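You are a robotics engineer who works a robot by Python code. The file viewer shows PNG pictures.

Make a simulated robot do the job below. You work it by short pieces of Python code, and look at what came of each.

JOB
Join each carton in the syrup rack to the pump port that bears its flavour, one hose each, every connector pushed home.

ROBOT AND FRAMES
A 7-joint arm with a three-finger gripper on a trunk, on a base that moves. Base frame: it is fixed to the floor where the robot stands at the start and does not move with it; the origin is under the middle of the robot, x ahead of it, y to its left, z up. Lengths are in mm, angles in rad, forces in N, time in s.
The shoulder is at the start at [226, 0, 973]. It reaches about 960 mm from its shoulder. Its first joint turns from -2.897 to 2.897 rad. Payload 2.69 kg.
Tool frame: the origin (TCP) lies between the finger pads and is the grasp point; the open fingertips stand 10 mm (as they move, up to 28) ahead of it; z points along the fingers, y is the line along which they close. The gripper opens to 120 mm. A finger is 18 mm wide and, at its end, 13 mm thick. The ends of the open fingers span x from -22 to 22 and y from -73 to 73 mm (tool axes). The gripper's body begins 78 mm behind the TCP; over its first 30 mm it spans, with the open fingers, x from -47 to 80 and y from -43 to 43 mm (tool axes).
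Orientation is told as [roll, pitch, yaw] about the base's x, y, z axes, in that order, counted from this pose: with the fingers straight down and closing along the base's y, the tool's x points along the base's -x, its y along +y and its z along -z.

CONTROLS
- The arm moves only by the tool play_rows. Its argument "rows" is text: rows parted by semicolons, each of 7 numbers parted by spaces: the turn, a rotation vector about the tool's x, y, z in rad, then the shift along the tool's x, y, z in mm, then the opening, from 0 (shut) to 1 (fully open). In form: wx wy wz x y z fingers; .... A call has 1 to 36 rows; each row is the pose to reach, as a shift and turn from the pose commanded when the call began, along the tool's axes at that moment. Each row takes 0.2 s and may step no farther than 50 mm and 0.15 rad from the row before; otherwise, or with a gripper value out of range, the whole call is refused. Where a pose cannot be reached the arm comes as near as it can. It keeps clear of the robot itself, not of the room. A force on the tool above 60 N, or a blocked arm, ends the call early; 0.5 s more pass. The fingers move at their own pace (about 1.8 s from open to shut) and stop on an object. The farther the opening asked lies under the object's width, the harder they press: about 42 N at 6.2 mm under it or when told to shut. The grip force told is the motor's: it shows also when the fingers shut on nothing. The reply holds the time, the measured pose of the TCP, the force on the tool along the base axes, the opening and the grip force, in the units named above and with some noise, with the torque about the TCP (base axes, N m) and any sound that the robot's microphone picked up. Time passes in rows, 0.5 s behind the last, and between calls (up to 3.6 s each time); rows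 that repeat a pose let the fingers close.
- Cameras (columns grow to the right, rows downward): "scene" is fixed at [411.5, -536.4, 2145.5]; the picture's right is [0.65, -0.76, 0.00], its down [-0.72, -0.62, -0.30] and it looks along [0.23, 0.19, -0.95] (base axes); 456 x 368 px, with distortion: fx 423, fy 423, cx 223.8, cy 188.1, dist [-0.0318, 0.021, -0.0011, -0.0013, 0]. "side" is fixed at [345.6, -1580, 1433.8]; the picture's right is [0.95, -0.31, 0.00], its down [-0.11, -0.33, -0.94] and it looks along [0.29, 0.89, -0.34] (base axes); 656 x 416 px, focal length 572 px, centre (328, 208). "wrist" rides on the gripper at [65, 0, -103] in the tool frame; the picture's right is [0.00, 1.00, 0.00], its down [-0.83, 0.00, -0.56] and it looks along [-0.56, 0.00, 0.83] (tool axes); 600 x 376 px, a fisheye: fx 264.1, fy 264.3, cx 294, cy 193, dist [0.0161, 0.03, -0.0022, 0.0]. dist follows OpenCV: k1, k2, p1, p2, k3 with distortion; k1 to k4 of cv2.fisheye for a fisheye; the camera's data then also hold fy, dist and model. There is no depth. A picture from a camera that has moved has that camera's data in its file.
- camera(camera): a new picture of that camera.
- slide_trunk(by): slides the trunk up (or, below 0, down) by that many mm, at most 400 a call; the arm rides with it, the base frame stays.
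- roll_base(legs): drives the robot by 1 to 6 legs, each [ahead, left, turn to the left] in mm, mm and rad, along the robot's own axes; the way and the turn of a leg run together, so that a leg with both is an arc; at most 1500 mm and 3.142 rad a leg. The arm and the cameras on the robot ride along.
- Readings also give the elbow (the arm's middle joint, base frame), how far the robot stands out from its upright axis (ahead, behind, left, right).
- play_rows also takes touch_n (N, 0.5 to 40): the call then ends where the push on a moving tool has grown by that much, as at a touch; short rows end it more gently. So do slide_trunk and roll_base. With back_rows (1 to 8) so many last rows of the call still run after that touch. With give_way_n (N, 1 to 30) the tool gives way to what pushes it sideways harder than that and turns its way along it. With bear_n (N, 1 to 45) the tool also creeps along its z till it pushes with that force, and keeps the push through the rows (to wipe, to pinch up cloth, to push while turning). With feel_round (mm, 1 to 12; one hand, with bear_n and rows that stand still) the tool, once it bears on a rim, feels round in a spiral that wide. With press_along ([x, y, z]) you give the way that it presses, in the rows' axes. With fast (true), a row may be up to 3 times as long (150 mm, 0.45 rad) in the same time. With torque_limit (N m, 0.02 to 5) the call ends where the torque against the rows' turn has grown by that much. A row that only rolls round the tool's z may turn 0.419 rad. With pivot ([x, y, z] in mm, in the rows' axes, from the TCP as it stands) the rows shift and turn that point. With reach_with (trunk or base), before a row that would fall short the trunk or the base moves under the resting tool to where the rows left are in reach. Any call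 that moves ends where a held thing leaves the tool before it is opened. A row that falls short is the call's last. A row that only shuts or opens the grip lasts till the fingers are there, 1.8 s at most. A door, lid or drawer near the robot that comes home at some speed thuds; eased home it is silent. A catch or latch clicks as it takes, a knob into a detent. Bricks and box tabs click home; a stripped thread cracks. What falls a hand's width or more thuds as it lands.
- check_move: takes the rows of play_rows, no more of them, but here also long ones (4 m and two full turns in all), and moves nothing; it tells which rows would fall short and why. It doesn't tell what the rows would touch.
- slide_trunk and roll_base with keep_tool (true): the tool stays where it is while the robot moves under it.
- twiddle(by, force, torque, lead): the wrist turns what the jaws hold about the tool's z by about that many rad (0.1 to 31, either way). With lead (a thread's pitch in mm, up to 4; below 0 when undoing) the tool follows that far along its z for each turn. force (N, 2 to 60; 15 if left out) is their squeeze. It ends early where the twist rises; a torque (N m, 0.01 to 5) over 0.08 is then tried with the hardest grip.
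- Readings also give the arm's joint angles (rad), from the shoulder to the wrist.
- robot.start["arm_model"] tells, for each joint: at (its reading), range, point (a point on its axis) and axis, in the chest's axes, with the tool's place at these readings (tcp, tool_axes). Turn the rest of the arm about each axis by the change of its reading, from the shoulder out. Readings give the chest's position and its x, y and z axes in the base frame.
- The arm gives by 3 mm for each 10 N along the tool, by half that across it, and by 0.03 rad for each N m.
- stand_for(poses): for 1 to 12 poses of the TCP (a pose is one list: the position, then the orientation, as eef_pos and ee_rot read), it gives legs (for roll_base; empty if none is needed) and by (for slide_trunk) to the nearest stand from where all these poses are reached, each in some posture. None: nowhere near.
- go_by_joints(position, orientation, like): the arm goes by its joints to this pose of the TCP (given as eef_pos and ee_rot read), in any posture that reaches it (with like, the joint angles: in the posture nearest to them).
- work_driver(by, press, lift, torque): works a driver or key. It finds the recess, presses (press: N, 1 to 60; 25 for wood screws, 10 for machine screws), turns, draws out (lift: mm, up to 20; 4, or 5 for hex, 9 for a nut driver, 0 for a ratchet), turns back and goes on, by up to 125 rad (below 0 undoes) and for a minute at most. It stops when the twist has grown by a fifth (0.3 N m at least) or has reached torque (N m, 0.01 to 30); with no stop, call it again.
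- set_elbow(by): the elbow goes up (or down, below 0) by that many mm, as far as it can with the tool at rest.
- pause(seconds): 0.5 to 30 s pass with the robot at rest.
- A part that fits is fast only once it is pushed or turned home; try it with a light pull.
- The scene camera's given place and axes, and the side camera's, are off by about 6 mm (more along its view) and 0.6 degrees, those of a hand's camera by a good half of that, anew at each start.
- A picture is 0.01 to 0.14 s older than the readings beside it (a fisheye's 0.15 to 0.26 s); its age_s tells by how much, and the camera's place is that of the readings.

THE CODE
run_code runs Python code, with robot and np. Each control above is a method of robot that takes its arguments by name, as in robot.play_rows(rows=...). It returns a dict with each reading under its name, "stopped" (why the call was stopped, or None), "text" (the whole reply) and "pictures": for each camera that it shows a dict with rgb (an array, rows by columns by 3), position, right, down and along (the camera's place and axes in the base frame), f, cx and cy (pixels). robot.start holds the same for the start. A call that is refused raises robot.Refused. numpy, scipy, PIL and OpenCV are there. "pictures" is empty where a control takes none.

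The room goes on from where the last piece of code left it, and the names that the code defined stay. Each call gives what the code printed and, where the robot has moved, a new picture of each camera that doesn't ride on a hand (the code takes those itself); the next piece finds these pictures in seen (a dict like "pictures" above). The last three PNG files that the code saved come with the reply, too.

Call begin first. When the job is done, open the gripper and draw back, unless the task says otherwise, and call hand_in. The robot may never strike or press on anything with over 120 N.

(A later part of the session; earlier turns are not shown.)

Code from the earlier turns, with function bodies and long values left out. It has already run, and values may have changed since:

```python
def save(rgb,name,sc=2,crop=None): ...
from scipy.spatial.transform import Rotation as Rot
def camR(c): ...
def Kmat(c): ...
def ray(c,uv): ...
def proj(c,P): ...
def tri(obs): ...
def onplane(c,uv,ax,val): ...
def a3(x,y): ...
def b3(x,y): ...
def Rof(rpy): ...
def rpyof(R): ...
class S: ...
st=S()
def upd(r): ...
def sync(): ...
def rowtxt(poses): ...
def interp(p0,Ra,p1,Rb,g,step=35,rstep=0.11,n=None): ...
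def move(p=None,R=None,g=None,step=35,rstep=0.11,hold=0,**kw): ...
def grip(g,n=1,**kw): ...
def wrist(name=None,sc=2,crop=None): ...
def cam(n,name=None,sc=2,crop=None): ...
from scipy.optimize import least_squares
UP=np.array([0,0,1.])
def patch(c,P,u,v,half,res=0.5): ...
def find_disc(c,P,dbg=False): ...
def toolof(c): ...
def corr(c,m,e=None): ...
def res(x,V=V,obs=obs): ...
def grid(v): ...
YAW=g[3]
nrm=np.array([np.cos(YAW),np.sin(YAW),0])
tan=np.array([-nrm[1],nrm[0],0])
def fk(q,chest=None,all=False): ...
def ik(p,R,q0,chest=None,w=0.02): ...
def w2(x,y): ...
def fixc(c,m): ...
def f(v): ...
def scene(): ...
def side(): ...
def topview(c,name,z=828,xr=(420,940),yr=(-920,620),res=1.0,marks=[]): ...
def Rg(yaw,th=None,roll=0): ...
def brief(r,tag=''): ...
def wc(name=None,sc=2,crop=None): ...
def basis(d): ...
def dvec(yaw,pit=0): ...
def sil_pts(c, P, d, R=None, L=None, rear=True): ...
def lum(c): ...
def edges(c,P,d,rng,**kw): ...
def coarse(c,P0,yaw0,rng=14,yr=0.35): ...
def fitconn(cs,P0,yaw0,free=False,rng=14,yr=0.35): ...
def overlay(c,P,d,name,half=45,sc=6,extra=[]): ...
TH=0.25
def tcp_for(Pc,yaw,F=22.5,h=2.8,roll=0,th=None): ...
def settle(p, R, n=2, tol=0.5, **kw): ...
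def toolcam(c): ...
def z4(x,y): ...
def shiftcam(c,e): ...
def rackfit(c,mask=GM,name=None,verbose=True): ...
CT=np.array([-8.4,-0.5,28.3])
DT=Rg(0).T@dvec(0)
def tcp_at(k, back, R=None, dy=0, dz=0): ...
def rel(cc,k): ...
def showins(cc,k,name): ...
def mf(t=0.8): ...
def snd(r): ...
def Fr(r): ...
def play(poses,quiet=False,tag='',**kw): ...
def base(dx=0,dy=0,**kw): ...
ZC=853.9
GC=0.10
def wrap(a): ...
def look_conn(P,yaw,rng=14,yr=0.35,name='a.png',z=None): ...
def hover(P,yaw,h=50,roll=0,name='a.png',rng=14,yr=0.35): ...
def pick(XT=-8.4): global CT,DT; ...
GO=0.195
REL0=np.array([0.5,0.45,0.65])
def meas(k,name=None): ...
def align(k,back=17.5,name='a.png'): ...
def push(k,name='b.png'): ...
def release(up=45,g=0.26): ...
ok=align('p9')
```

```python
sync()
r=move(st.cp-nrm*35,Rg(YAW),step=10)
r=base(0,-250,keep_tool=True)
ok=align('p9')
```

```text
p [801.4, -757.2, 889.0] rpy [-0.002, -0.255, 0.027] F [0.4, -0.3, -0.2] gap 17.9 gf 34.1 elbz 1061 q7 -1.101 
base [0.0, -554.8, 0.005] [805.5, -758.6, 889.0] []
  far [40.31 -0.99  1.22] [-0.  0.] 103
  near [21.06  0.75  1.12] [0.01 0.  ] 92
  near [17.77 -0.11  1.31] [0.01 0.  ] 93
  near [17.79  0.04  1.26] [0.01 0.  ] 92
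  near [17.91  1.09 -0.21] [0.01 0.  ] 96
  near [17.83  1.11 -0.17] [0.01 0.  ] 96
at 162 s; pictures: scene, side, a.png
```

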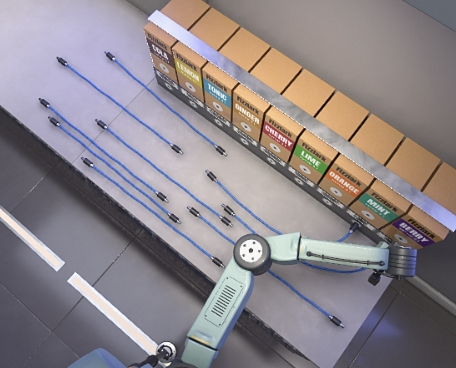

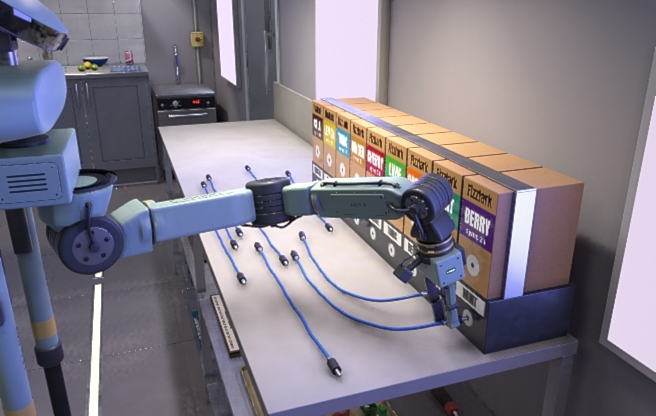

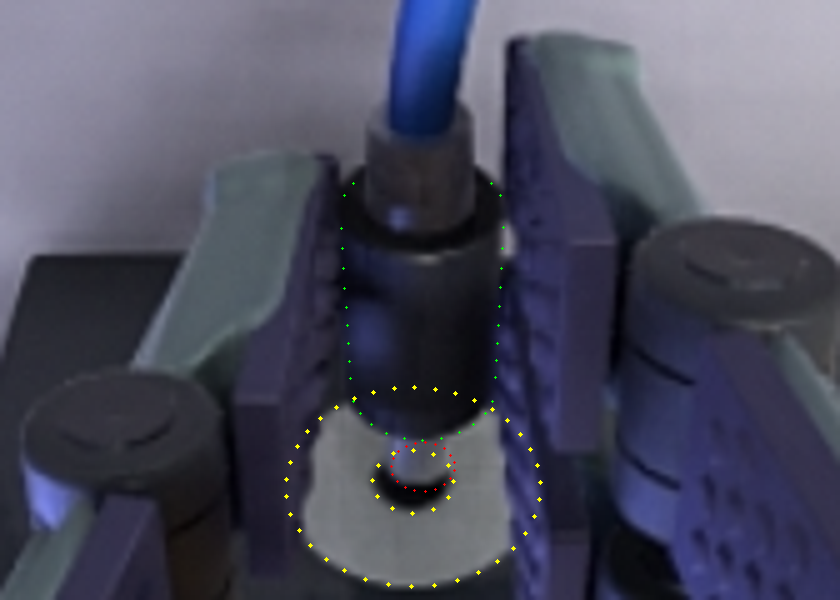

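```python
ok=push('p9'); print(ok)
```

```text
0 F [-0.1  0.7 -0.5] rel [15.72  0.06  0.46] gap 17.9 
   1 F [-0.2  0.6 -0.4] rel [14.5  -0.24  0.65] gap 17.9 
   2 F [-1.   0.2  0.4] rel [12.79  0.23  0.93] gap 17.9 
   3 F [-2.3  0.5 -0.1] rel [11.87  0.23  1.06] gap 17.9 
   4 F [-3.7  1.2 -0.1] rel [11.62 -0.05  1.35] gap 17.9 
   5 F [-3.5  0.6 -0.3] rel [9.37 0.04 1.25] gap 17.9 
   6 F [-3.7  0.  -0.9] rel [8.14 0.03 1.36] gap 17.9 
   7 F [-4.3  0.7  0.2] rel [7.44 0.09 1.17] gap 17.9 
   8 F [-7.3  1.6 -0.2] rel [ 6.66 -0.06  1.36] gap 17.9 
   9 F [-9.6  1.4  1. ] rel [ 6.21 -0.09  1.49] gap 17.9 
   10 F [-10.5   1.2   0. ] rel [ 5.91 -0.1   1.44] gap 17.9 
   11 F [-12.9   2.3  -0.4] rel [ 5.01 -0.05  1.43] gap 17.9 
   ['heard: snap']
   12 F [-10.3   2.1   0.5] rel [1.73 0.01 1.33] gap 17.9 SNAP
   13 F [-10.3   1.4  -0.6] rel [ 1.7  -0.29  1.58] gap 17.9 
   14 F [-13.9   2.6  -1.3] rel [ 0.79 -0.25  1.58] gap 17.9 
   15 F [-15.6   2.8  -1.2] rel [ 0.98 -0.44  1.74] gap 17.9 
   16 F [-18.8   2.8   0.5] rel [ 1.1  -0.7   2.01] gap 17.9 
   17 F [-22.6   3.4   0.3] rel [ 1.08 -0.63  1.94] gap 17.9 
  torque [0.08, 0.37, 0.01]
  pull [ 5.7 -3.2  1.2] rel [ 0.88 -0.12  1.13] moved -0.21
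True
at 179 s; pictures: scene, side, b.png
```

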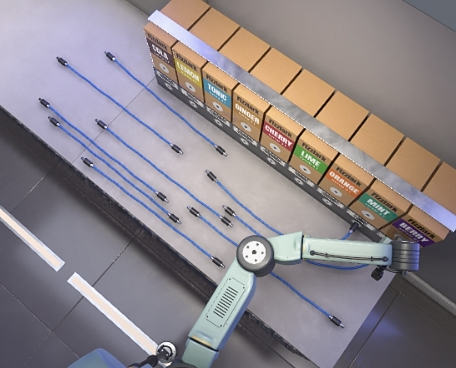

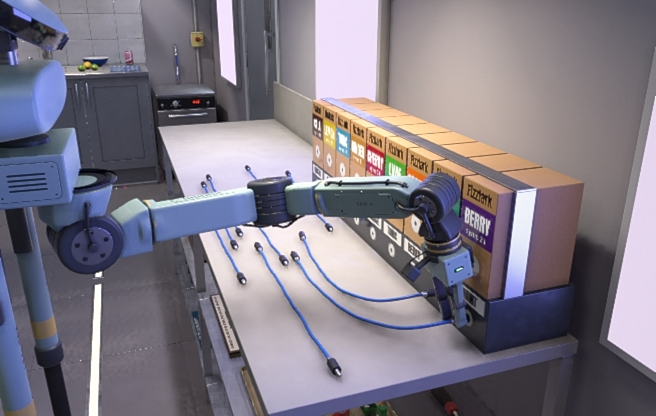

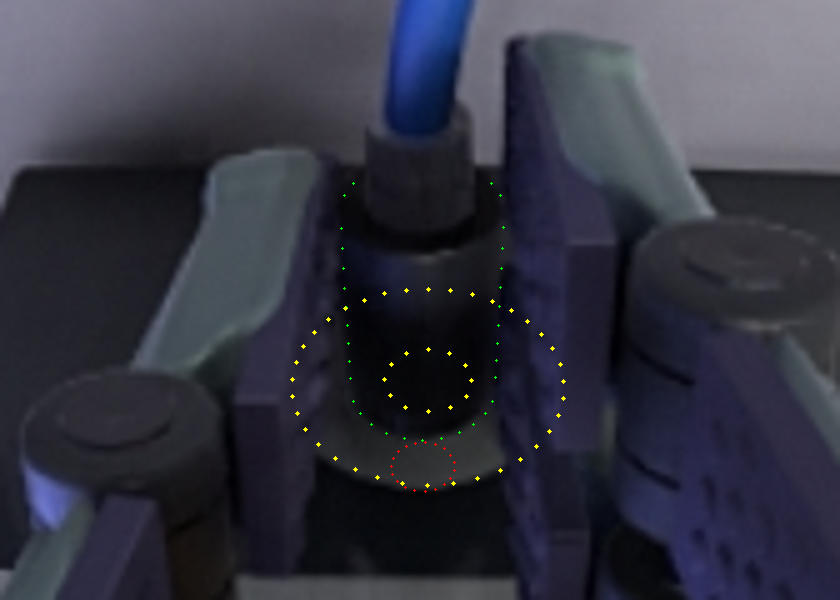

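```python
release()
r=move([740,-560,960],Rg(0.6),GO)
hover([670,-314],1.53); brief(st.r)
```

```text
p [803.2, -760.4, 945.7] rpy [0.001, -0.253, 0.032] F [-0.2, -0.2, -0.5] gap 30.8 gf 0.0 elbz 1066 q7 -1.129 
 p [738.6, -560.0, 959.5] rpy [-0.004, -0.244, 0.604] F [0.5, 0.1, 0.0] gap 22.7 gf 0.1 elbz 1117 q7 -1.58 
  conn [ 669.13 -319.49  828.5 ] yaw 1.577 score 0.48 res 0.18
 p [667.7, -330.5, 901.2] rpy [0.003, -0.25, 1.53] F [-0.1, -0.3, 0.3] gap 22.7 gf 0.1 elbz 1115 q7 -2.086 ['mean force: [-0.07, 0.58, -0.29]']
at 186 s; pictures: scene, side, a.png, b.png
```

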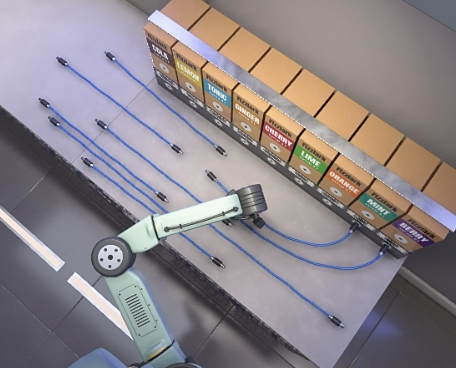

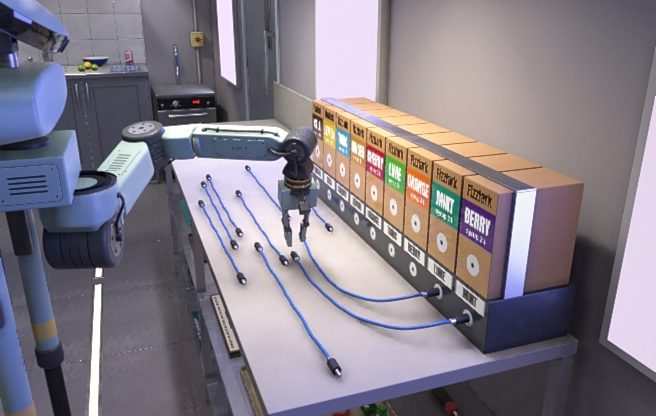

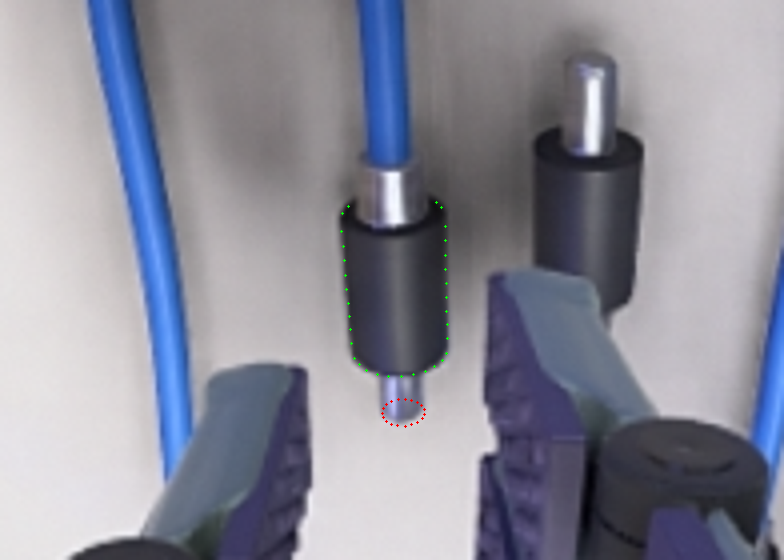

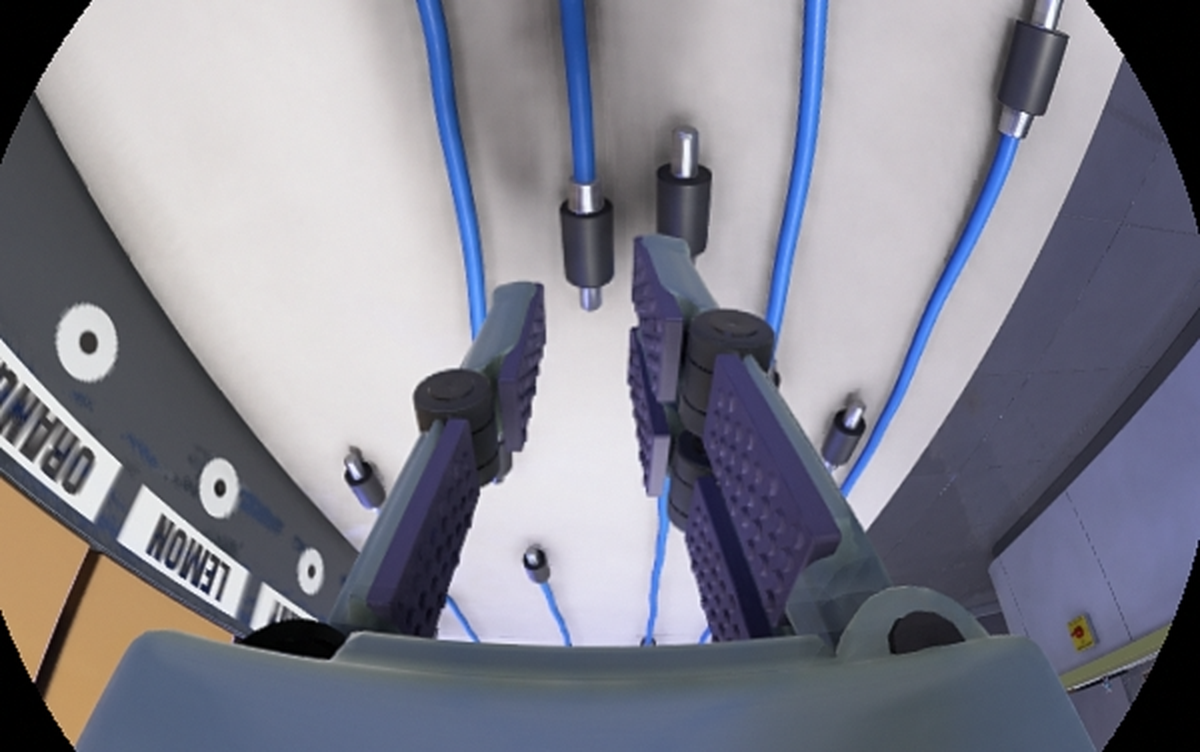

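```python
ok=pick()
if ok:
    r=move([675,-380,930],Rg(1.45),step=12,quiet=True)
    r=move([720,-500,1000],Rg(0.9),step=15,rstep=0.07,quiet=True)
    r=move(tcp_at('c8',70,dz=8),Rg(YAW),step=15,rstep=0.07)
    ok=align('c8','b.png'); print(ok)
```

```text
conn [ 667.73 -318.78  828.5 ] yaw 1.572 score 0.45 res 0.17
  touch z 852.5 tool [-8.51 -0.69 28.38] dyaw 0.006 sc 0.45 res 0.20
held: gap 17.9 gf 34.6 CT [-8.51 -0.5  28.38]
 p [788.6, -651.4, 1005.1] rpy [0.005, -0.247, 0.025] F [-0.4, -0.1, -0.4] gap 17.9 gf 35.0 elbz 1141 q7 -1.012 
  far [39.9  -1.25  1.44] [ 0. -0.] 250
Traceback (most recent call last):
  File "code35", line 7, in <module>
    ok=align('c8','b.png'); print(ok)
  File "code31", line 13, in align
    r=move(st.cp+nrm*(e[0]-back-3)-tan*(e[1]-REL0[1])-UP*(e[2]-REL0[2]),R,step=6,hold=3,quiet=True)
                      ~~~~^~~~~
numpy._core._exceptions._UFuncNoLoopError: ufunc 'subtract' did not contain a loop with signature matching types (dtype('float64'), dtype('<U5')) -> None
at 202 s; pictures: scene, side, a.png
```

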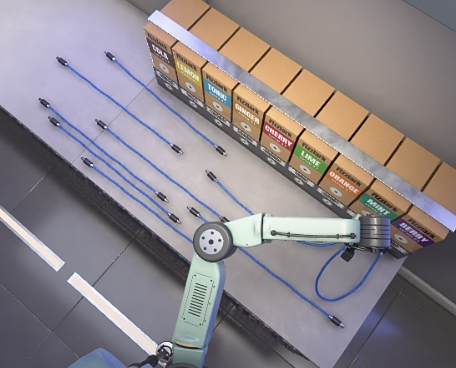

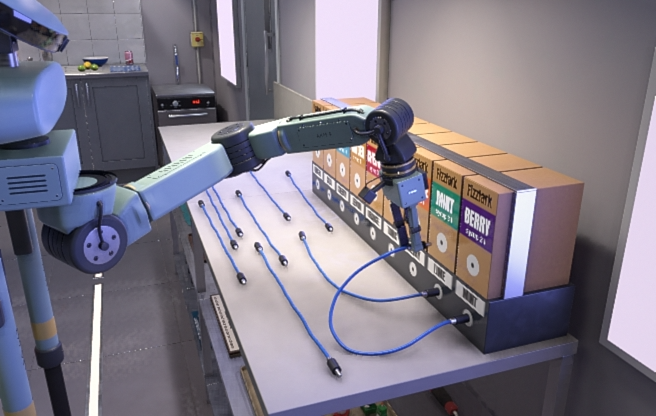

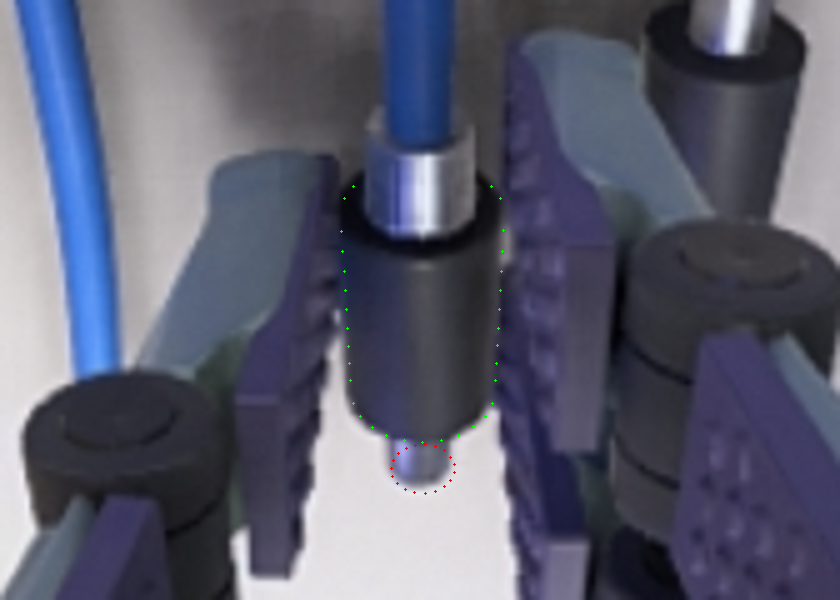

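```python
REL0=np.array([0.6,0.25,0.8]); ok=align('c8',name='b.png'); print(ok); wc('a.png');
```

```text
far [39.81 -1.17  1.28] [0.01 0.  ] 245
  near [19.8   0.65  0.49] [0. 0.] 209
  near [18.11  0.83  0.39] [0.01 0.  ] 218
  near [18.12  0.67  1.36] [0.01 0.  ] 217
  near [17.43  0.06  0.34] [0.01 0.  ] 214
  near [17.47 -0.05  0.3 ] [0.01 0.  ] 214
True
at 210 s; pictures: scene, side, b.png, a.png
```

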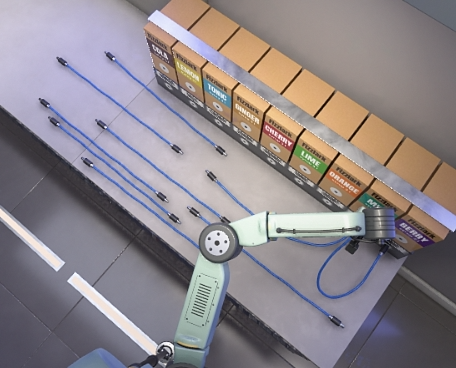

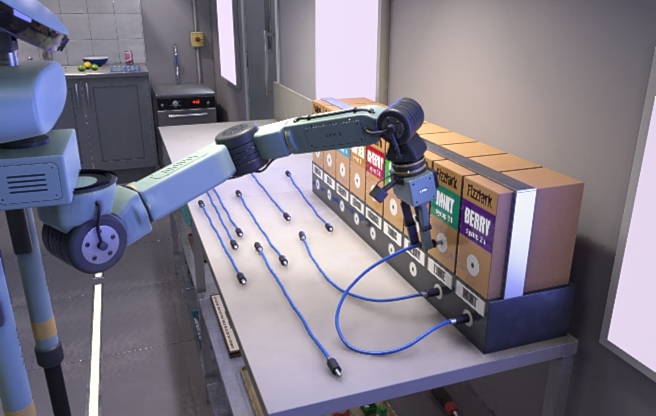

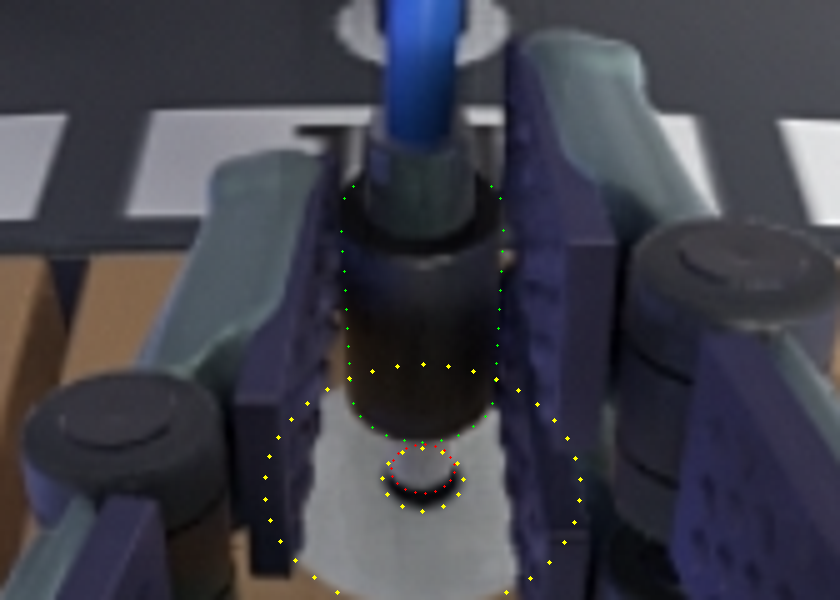

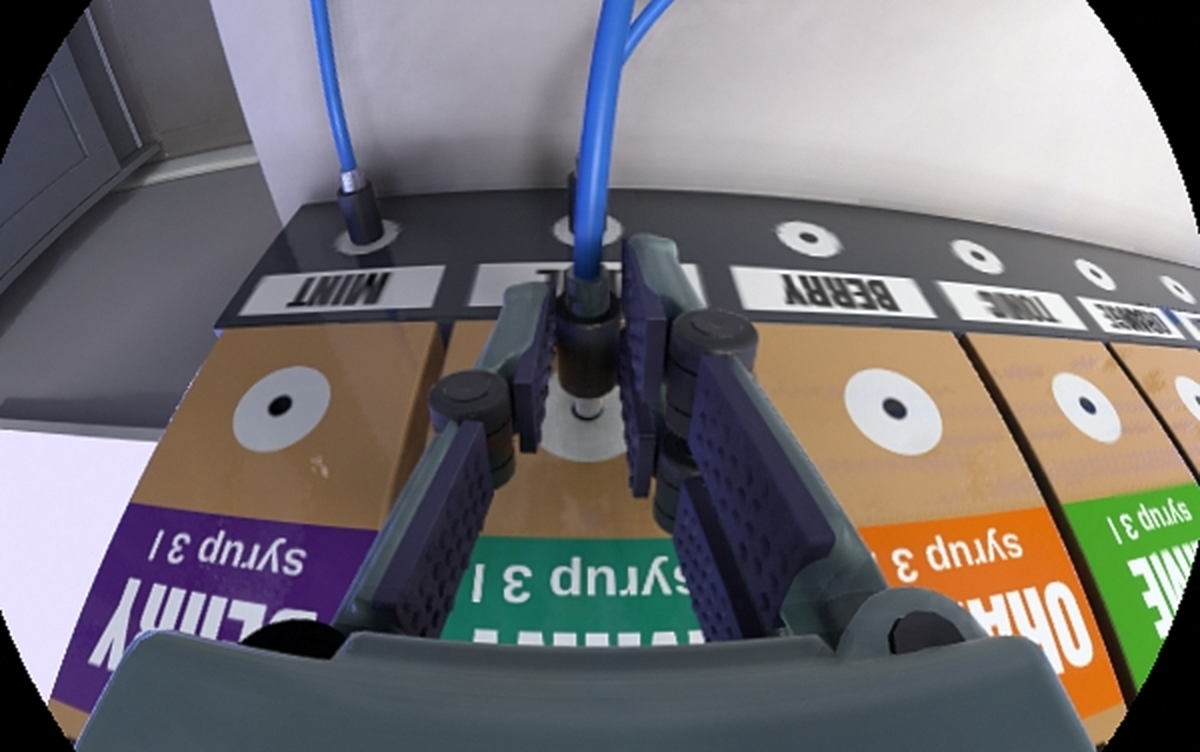

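```python
ok=push('c8'); print(ok)
if ok:
    release(); r=move([640,-760,1060],Rg(-0.8),GO); topview(scene(),'c.png')
```

```text
0 F [ 0.4 -0.2  0. ] rel [15.81  1.35  0.08] gap 17.9 
   1 F [ 0.2 -0.3  0.7] rel [13.9   1.22  0.13] gap 17.9 
   2 F [-0.3  0.4 -0.1] rel [13.26  0.42  0.87] gap 17.9 
   3 F [-1.5 -0.3 -0.3] rel [11.91  0.22  0.43] gap 17.9 
   4 F [-3.6 -0.2  0.1] rel [10.41  0.35  0.49] gap 17.9 
   5 F [-4.5  0.3 -0.2] rel [10.19  0.3   0.53] gap 17.9 
   6 F [-2.9 -0.2 -0.1] rel [7.46 0.33 0.52] gap 17.9 
   7 F [-4.3 -0.5 -0.6] rel [6.64 0.34 0.53] gap 17.9 
   8 F [-6.7 -0.1 -0.1] rel [5.92 0.32 0.54] gap 17.9 
   9 F [-6.3 -0.2 -0.6] rel [5.86 0.32 0.53] gap 17.9 
   10 F [-9.2  0.2 -0.1] rel [5.31 0.35 0.65] gap 17.9 
   11 F [-10.9  -0.7  -1. ] rel [4.77 0.44 0.65] gap 17.9 
   12 F [-13.1   0.2  -0.8] rel [4.19 0.38 0.71] gap 17.9 
   ['heard: snap']
   13 F [-9.7  0.3 -0.9] rel [1.01 0.46 0.8 ] gap 17.9 SNAP
   14 F [-11.    1.2  -1.3] rel [0.22 0.33 0.6 ] gap 17.9 
   15 F [-14.6   1.4  -1.2] rel [0.14 0.29 0.53] gap 17.9 
   16 F [-19.2   1.5  -1.6] rel [0.29 0.46 0.71] gap 17.9 
  torque [0.05, 0.38, 0.05]
  pull [ 3.5 -0.9 -0.3] rel [0.2  0.44 0.48] moved -0.09
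True
 p [797.7, -649.9, 1059.6] rpy [0.001, -0.259, 0.033] F [-0.7, -0.6, 0.2] gap 31.8 gf 0.1 elbz 1167 q7 -0.955 
 p [638.9, -758.1, 1058.7] rpy [0.003, -0.251, -0.803] F [0.7, -0.3, 0.6] gap 23.6 gf 0.0 elbz 1152 q7 -0.613
at 230 s; pictures: scene, side, b.png, c.png
```

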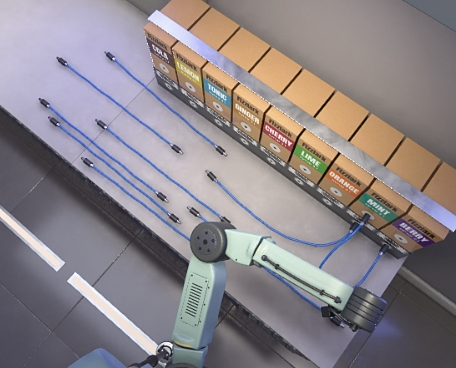

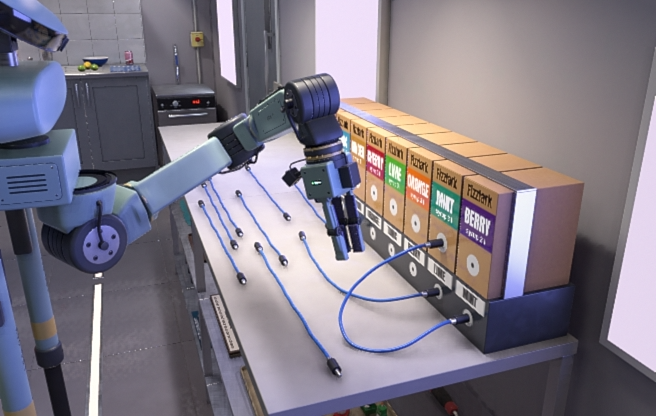

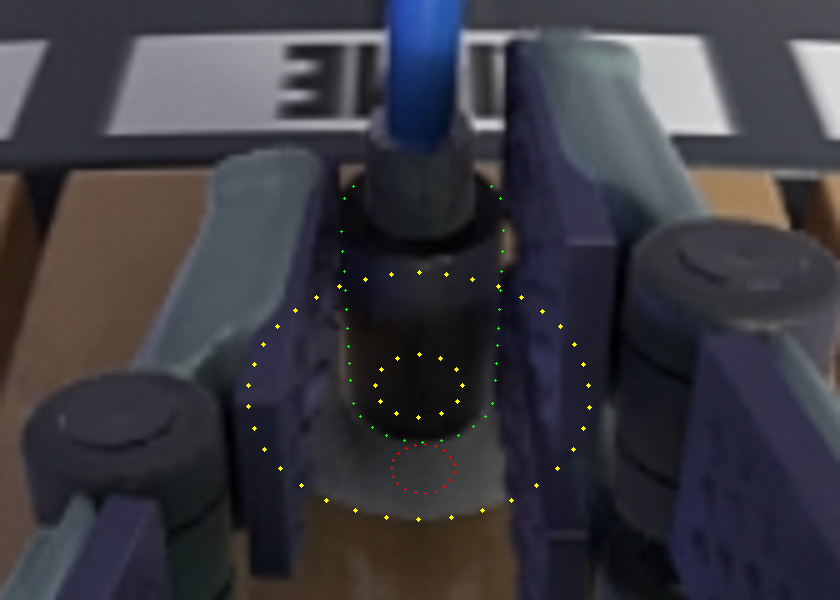

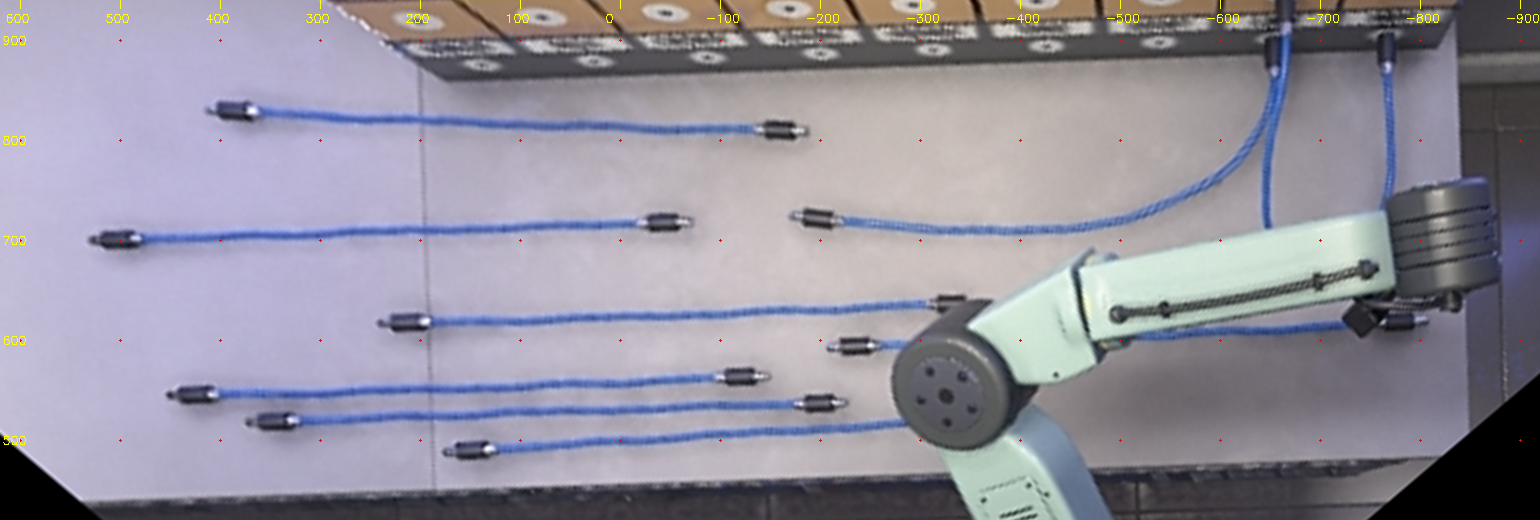

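```python
ok=hover([617,-779],-1.53); brief(st.r)
```

```text
conn [ 616.38 -777.45  828.5 ] yaw -1.540 score 0.45 res 0.15
 p [616.5, -764.2, 903.3] rpy [-0.005, -0.254, -1.532] F [-0.1, -0.3, -0.3] gap 23.6 gf 0.0 elbz 1025 q7 0.087 ['mean force: [0.14, -0.37, -0.69]']
at 232 s; pictures: scene, side, a.png, b.png
```

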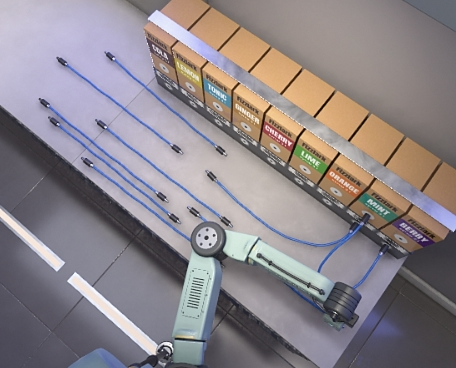

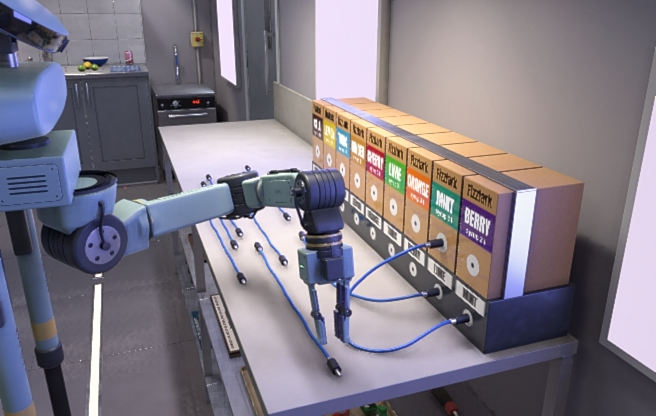

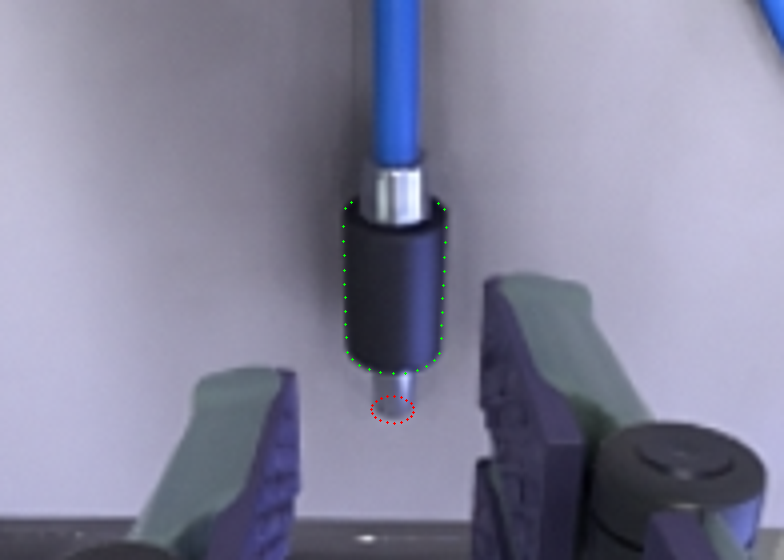

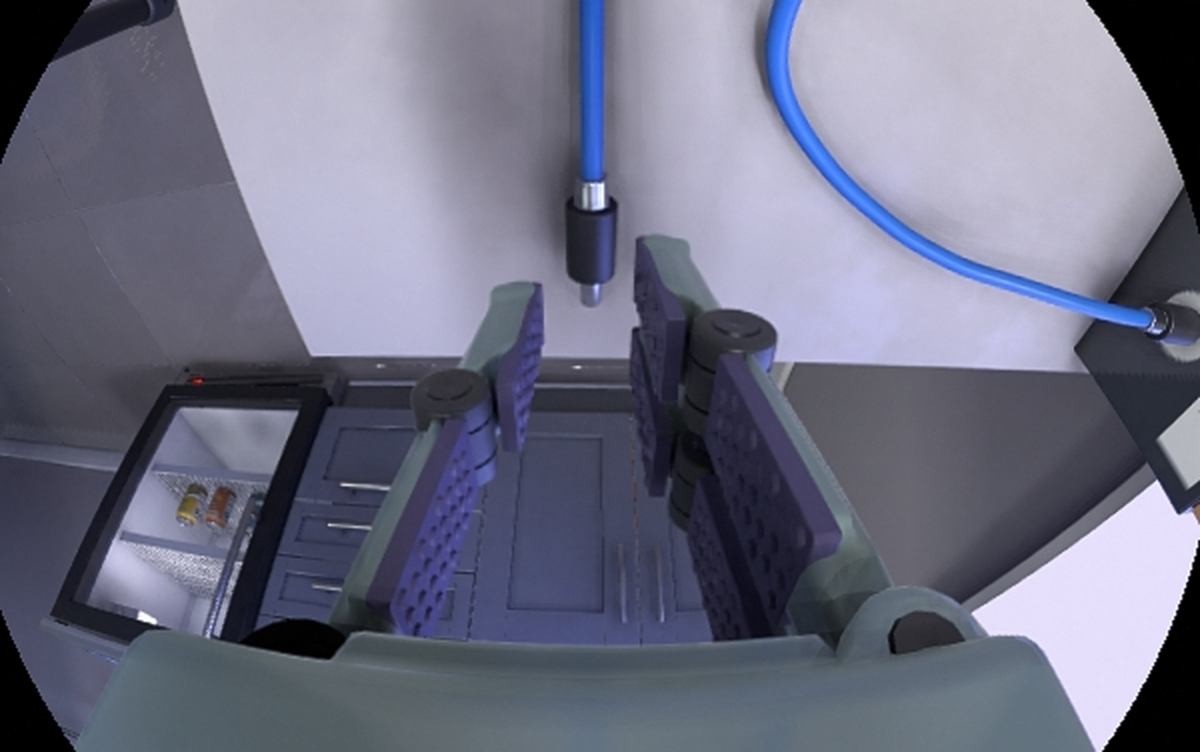

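```python
ok=pick()
if ok:
    r=move([620,-750,1020],Rg(-1.3),step=15,quiet=True)
    r=move([700,-762,1030],Rg(-0.4),step=15,rstep=0.07,quiet=True)
    r=move(tcp_at('c9',70,dz=8),Rg(YAW),step=15,rstep=0.07)
    ok=align('c9',name='b.png'); print(ok); topview(scene(),'c.png')
```

```text
conn [ 615.28 -778.36  828.5 ] yaw -1.529 score 0.44 res 0.15
  touch z 853.4 tool [-9.12  1.17 28.59] dyaw 0.011 sc 0.43 res 0.18
held: gap 17.9 gf 34.7 CT [-9.12 -0.5  28.59]
 p [792.5, -762.2, 1005.0] rpy [-0.003, -0.252, 0.032] F [-1.2, -0.9, -1.0] gap 17.9 gf 34.4 elbz 1149 q7 -1.133 
  far [39.46 -0.43  0.08] [ 0.01 -0.  ] 156
  near [19.54  1.16  2.05] [ 0.01 -0.  ] 128
  near [18.63  0.17  0.73] [ 0.01 -0.  ] 126
True
at 250 s; pictures: scene, side, a.png, b.png, c.png
```

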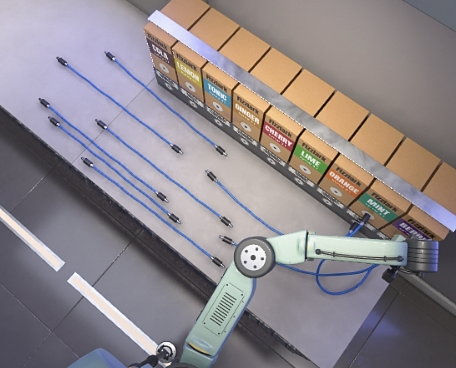

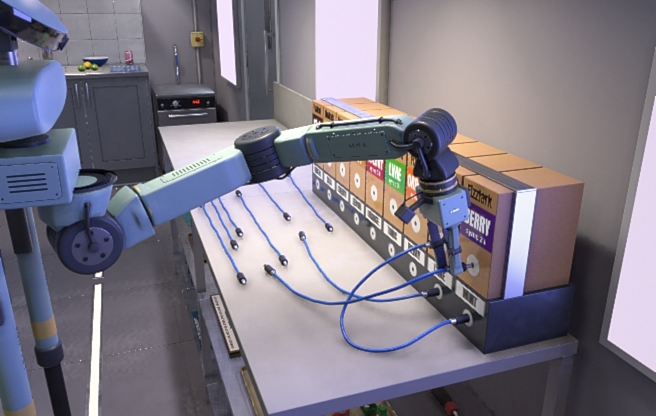

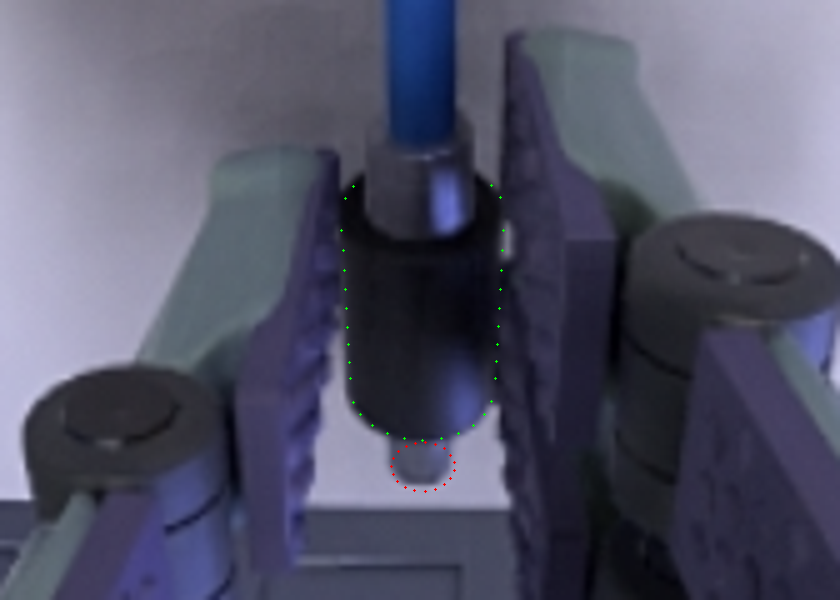

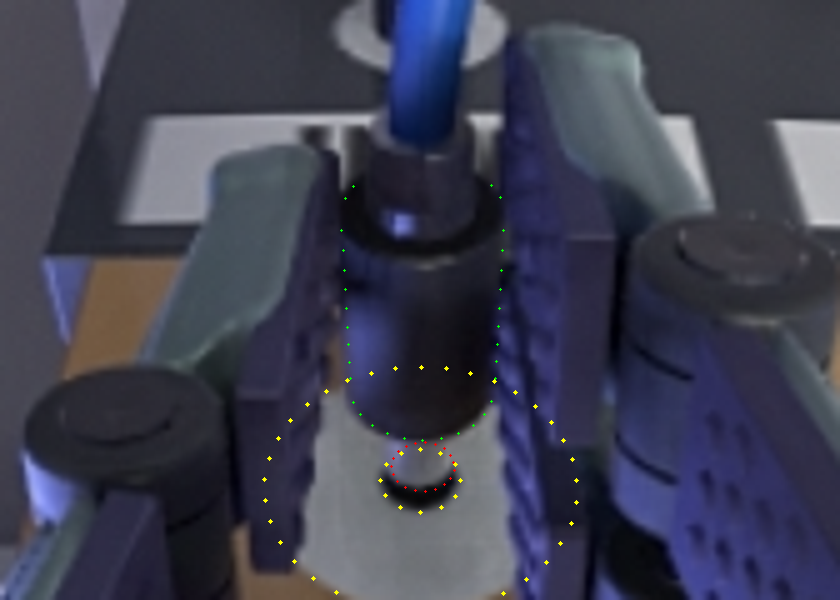

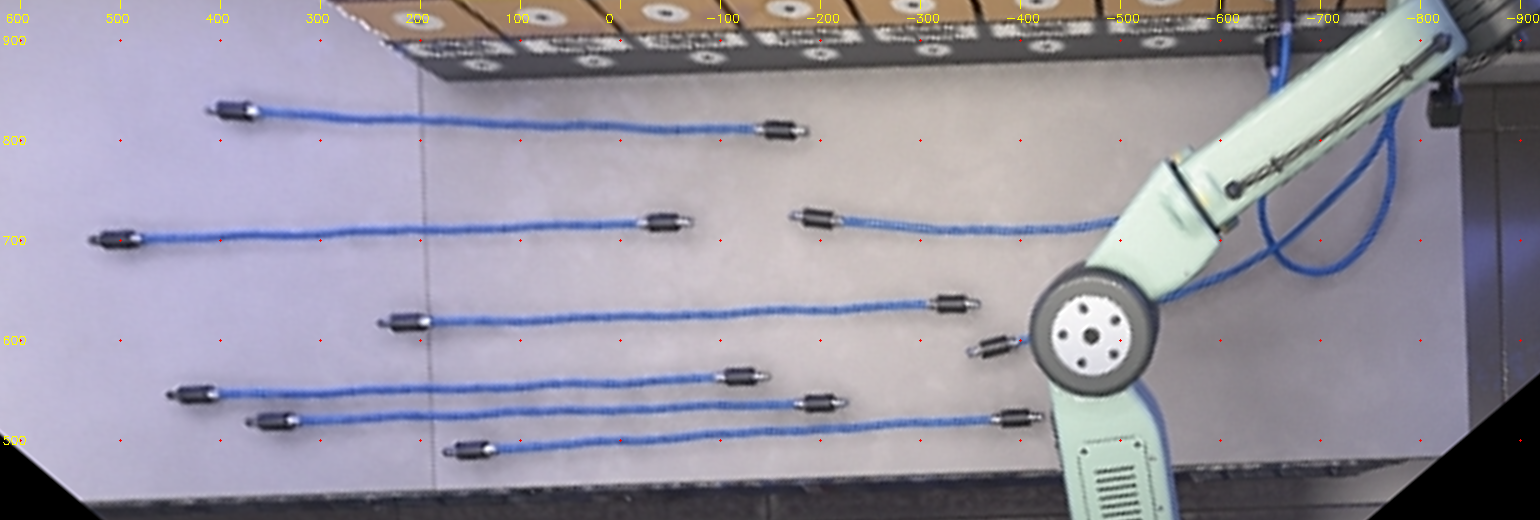

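```python
ok=push('c9',name='c.png'); print(ok)
if ok:
    release(); r=move([680,-580,1060],Rg(0.9),GO); r=move([600,-420,980],Rg(1.7)); hover([598,-388],1.8,rng=18); brief(st.r)
```

```text
0 F [-0.2 -0.   0. ] rel [17.2  -0.04  0.58] gap 17.9 
   1 F [ 0.2 -0.4 -0.4] rel [15.57 -0.11  1.36] gap 17.9 
   2 F [ 0.4  0.3 -0.4] rel [14.17 -0.19  1.37] gap 17.9 
   3 F [-0.4 -0.2 -0.4] rel [13.66  0.36  1.24] gap 17.9 
   4 F [-1.   1.7  0.2] rel [11.77  0.29  0.53] gap 17.9 
   5 F [-2.4  1.4 -0.6] rel [11.17  0.36  0.68] gap 17.9 
   6 F [-4.6  0.9 -0.5] rel [9.88 0.27 0.62] gap 17.9 
   7 F [-2.5  1.3 -0.4] rel [7.99 0.39 0.69] gap 17.9 
   8 F [-3.3  0.2 -0.8] rel [6.96 0.41 0.56] gap 17.9 
   9 F [-5.1  0.3 -0.9] rel [6.51 0.51 0.75] gap 17.9 
   10 F [-7.2  0.9  0.2] rel [5.93 0.36 0.63] gap 17.9 
   11 F [-8.4  3.1  1.2] rel [5.42 0.4  0.72] gap 17.9 
   12 F [-10.5   1.7  -1. ] rel [4.88 0.41 0.73] gap 17.9 
   13 F [-12.4   2.2   0.2] rel [4.41 0.43 0.72] gap 17.9 
   ['heard: snap']
   14 F [-9.6  2.9  0.6] rel [1.74 0.46 0.57] gap 17.9 SNAP
   15 F [-9.7  2.8  0.7] rel [0.76 0.4  0.62] gap 17.9 
   16 F [-10.7   3.    0.6] rel [0.39 0.38 0.67] gap 17.9 
   17 F [-13.5   2.2  -1. ] rel [0.32 0.36 0.63] gap 17.9 
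   18 F [-17.7   2.4  -1.6] rel [ 0.21 -0.59  0.5 ] gap 17.9 
   19 F [-21.6   3.9  -0.6] rel [ 0.44 -0.68  0.5 ] gap 17.9 
  torque [0.06, 0.44, 0.15]
  pull [ 4.4 -3.3 -0.4] rel [0.19 0.51 0.37] moved -0.24
True
 p [801.1, -760.8, 1057.0] rpy [-0.001, -0.247, 0.029] F [-0.6, 0.5, -0.4] gap 31.6 gf 0.0 elbz 1174 q7 -1.051 
 p [680.1, -581.3, 1058.9] rpy [0.0, -0.252, 0.905] F [-0.2, -0.2, 0.2] gap 23.7 gf 0.1 elbz 1204 q7 -1.941 
 p [600.3, -418.1, 980.5] rpy [-0.001, -0.251, 1.696] F [-1.1, 0.0, 0.2] gap 23.7 gf 0.0 elbz 1176 q7 -2.482 
  conn [ 595.48 -381.33  828.5 ] yaw 1.831 score 0.47 res 0.17
 p [601.6, -402.7, 903.6] rpy [0.001, -0.252, 1.8] F [0.5, -0.1, 0.4] gap 23.7 gf 0.0 elbz 1143 q7 -2.587 ['mean force: [0.04, 0.05, -0.61]']
at 277 s; pictures: scene, side, c.png, a.png, b.png
```

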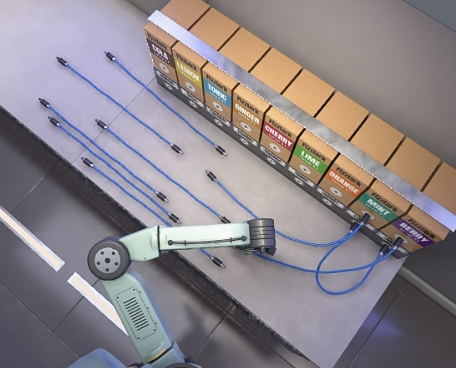

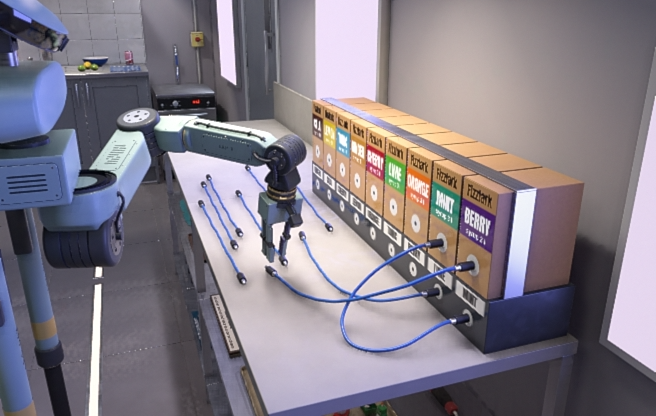

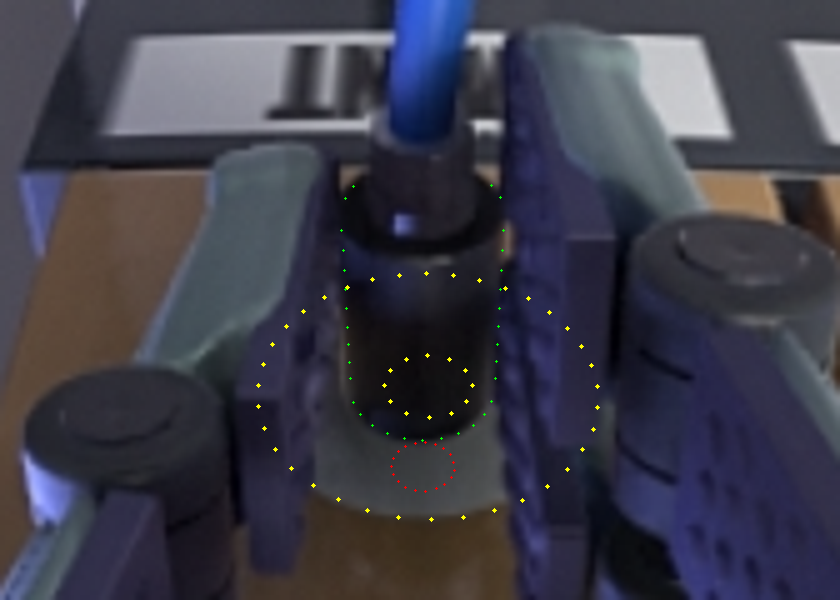

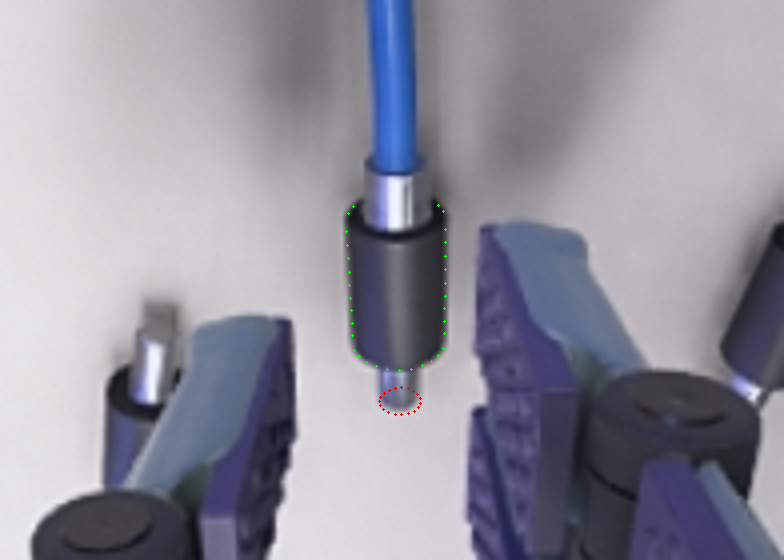

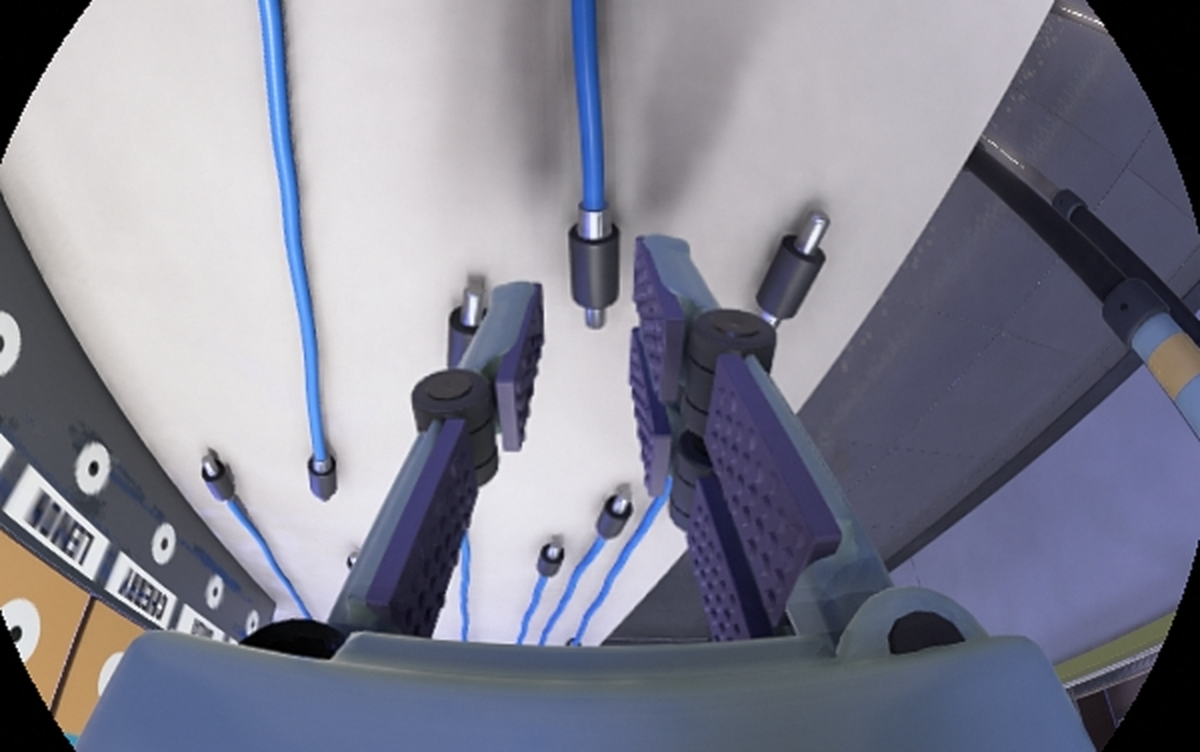

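```python
def fitpitch(cs,P,yaw):
    # pose with pitch; each view gets its own small shift
    v=np.r_[P,yaw,0.,np.zeros(3*(len(cs)-1))]
    def PP(v,j): return v[:3]+(v[5+3*(j-1):5+3*j] if j else 0)
    for j,c in enumerate(cs[1:],1):
        v[5+3*(j-1):5+3*j]=coarse(c,P,yaw,5,0.0)[1]-P
    for rg in (2.5,2,1.5,1.2):
        E=[edges(c,PP(v,j),dvec(v[3],v[4]),rg) for j,c in enumerate(cs)]
        def f(w): return np.concatenate([((proj(c,sil_pts(c,PP(w,j),dvec(w[3],w[4]))[0])-e)*n).sum(1)*np.clip(g/0.15,0,1) for j,(c,(e,n,g)) in enumerate(zip(cs,E))]+[w[5:]*0.2])
        v=least_squares(f,v,loss='soft_l1',f_scale=0.3).x
    return v,[PP(v,j) for j in range(len(cs))]
def sideview(side=-1,h=55):
    Pn,yw=st.tgt; c0=wc(); p0,Rr=st.cp.copy(),st.cR.copy()
    p,R=tcp_for(Pn,yw+side*1.4,th=0.4); move(p+[0,0,h],R,0.6,hold=2,quiet=True); c1=wc()
    v,Ps=fitpitch([c0,c1],Pn,yw); print('pose',v[:3],'yaw %.3f pitch %.3f'%(v[3],v[4]),v[5:])
    overlay(c1,Ps[1],dvec(v[3],v[4]),'c.png',half=60,sc=5); move(p0,Rr,GO,hold=1,quiet=True); return v
v=sideview()
```

```text
pose [ 595.6  -381.77  829.08] yaw 1.830 pitch -0.002 [-1.35  0.34 -0.52]
at 283 s; pictures: scene, side, c.png
```

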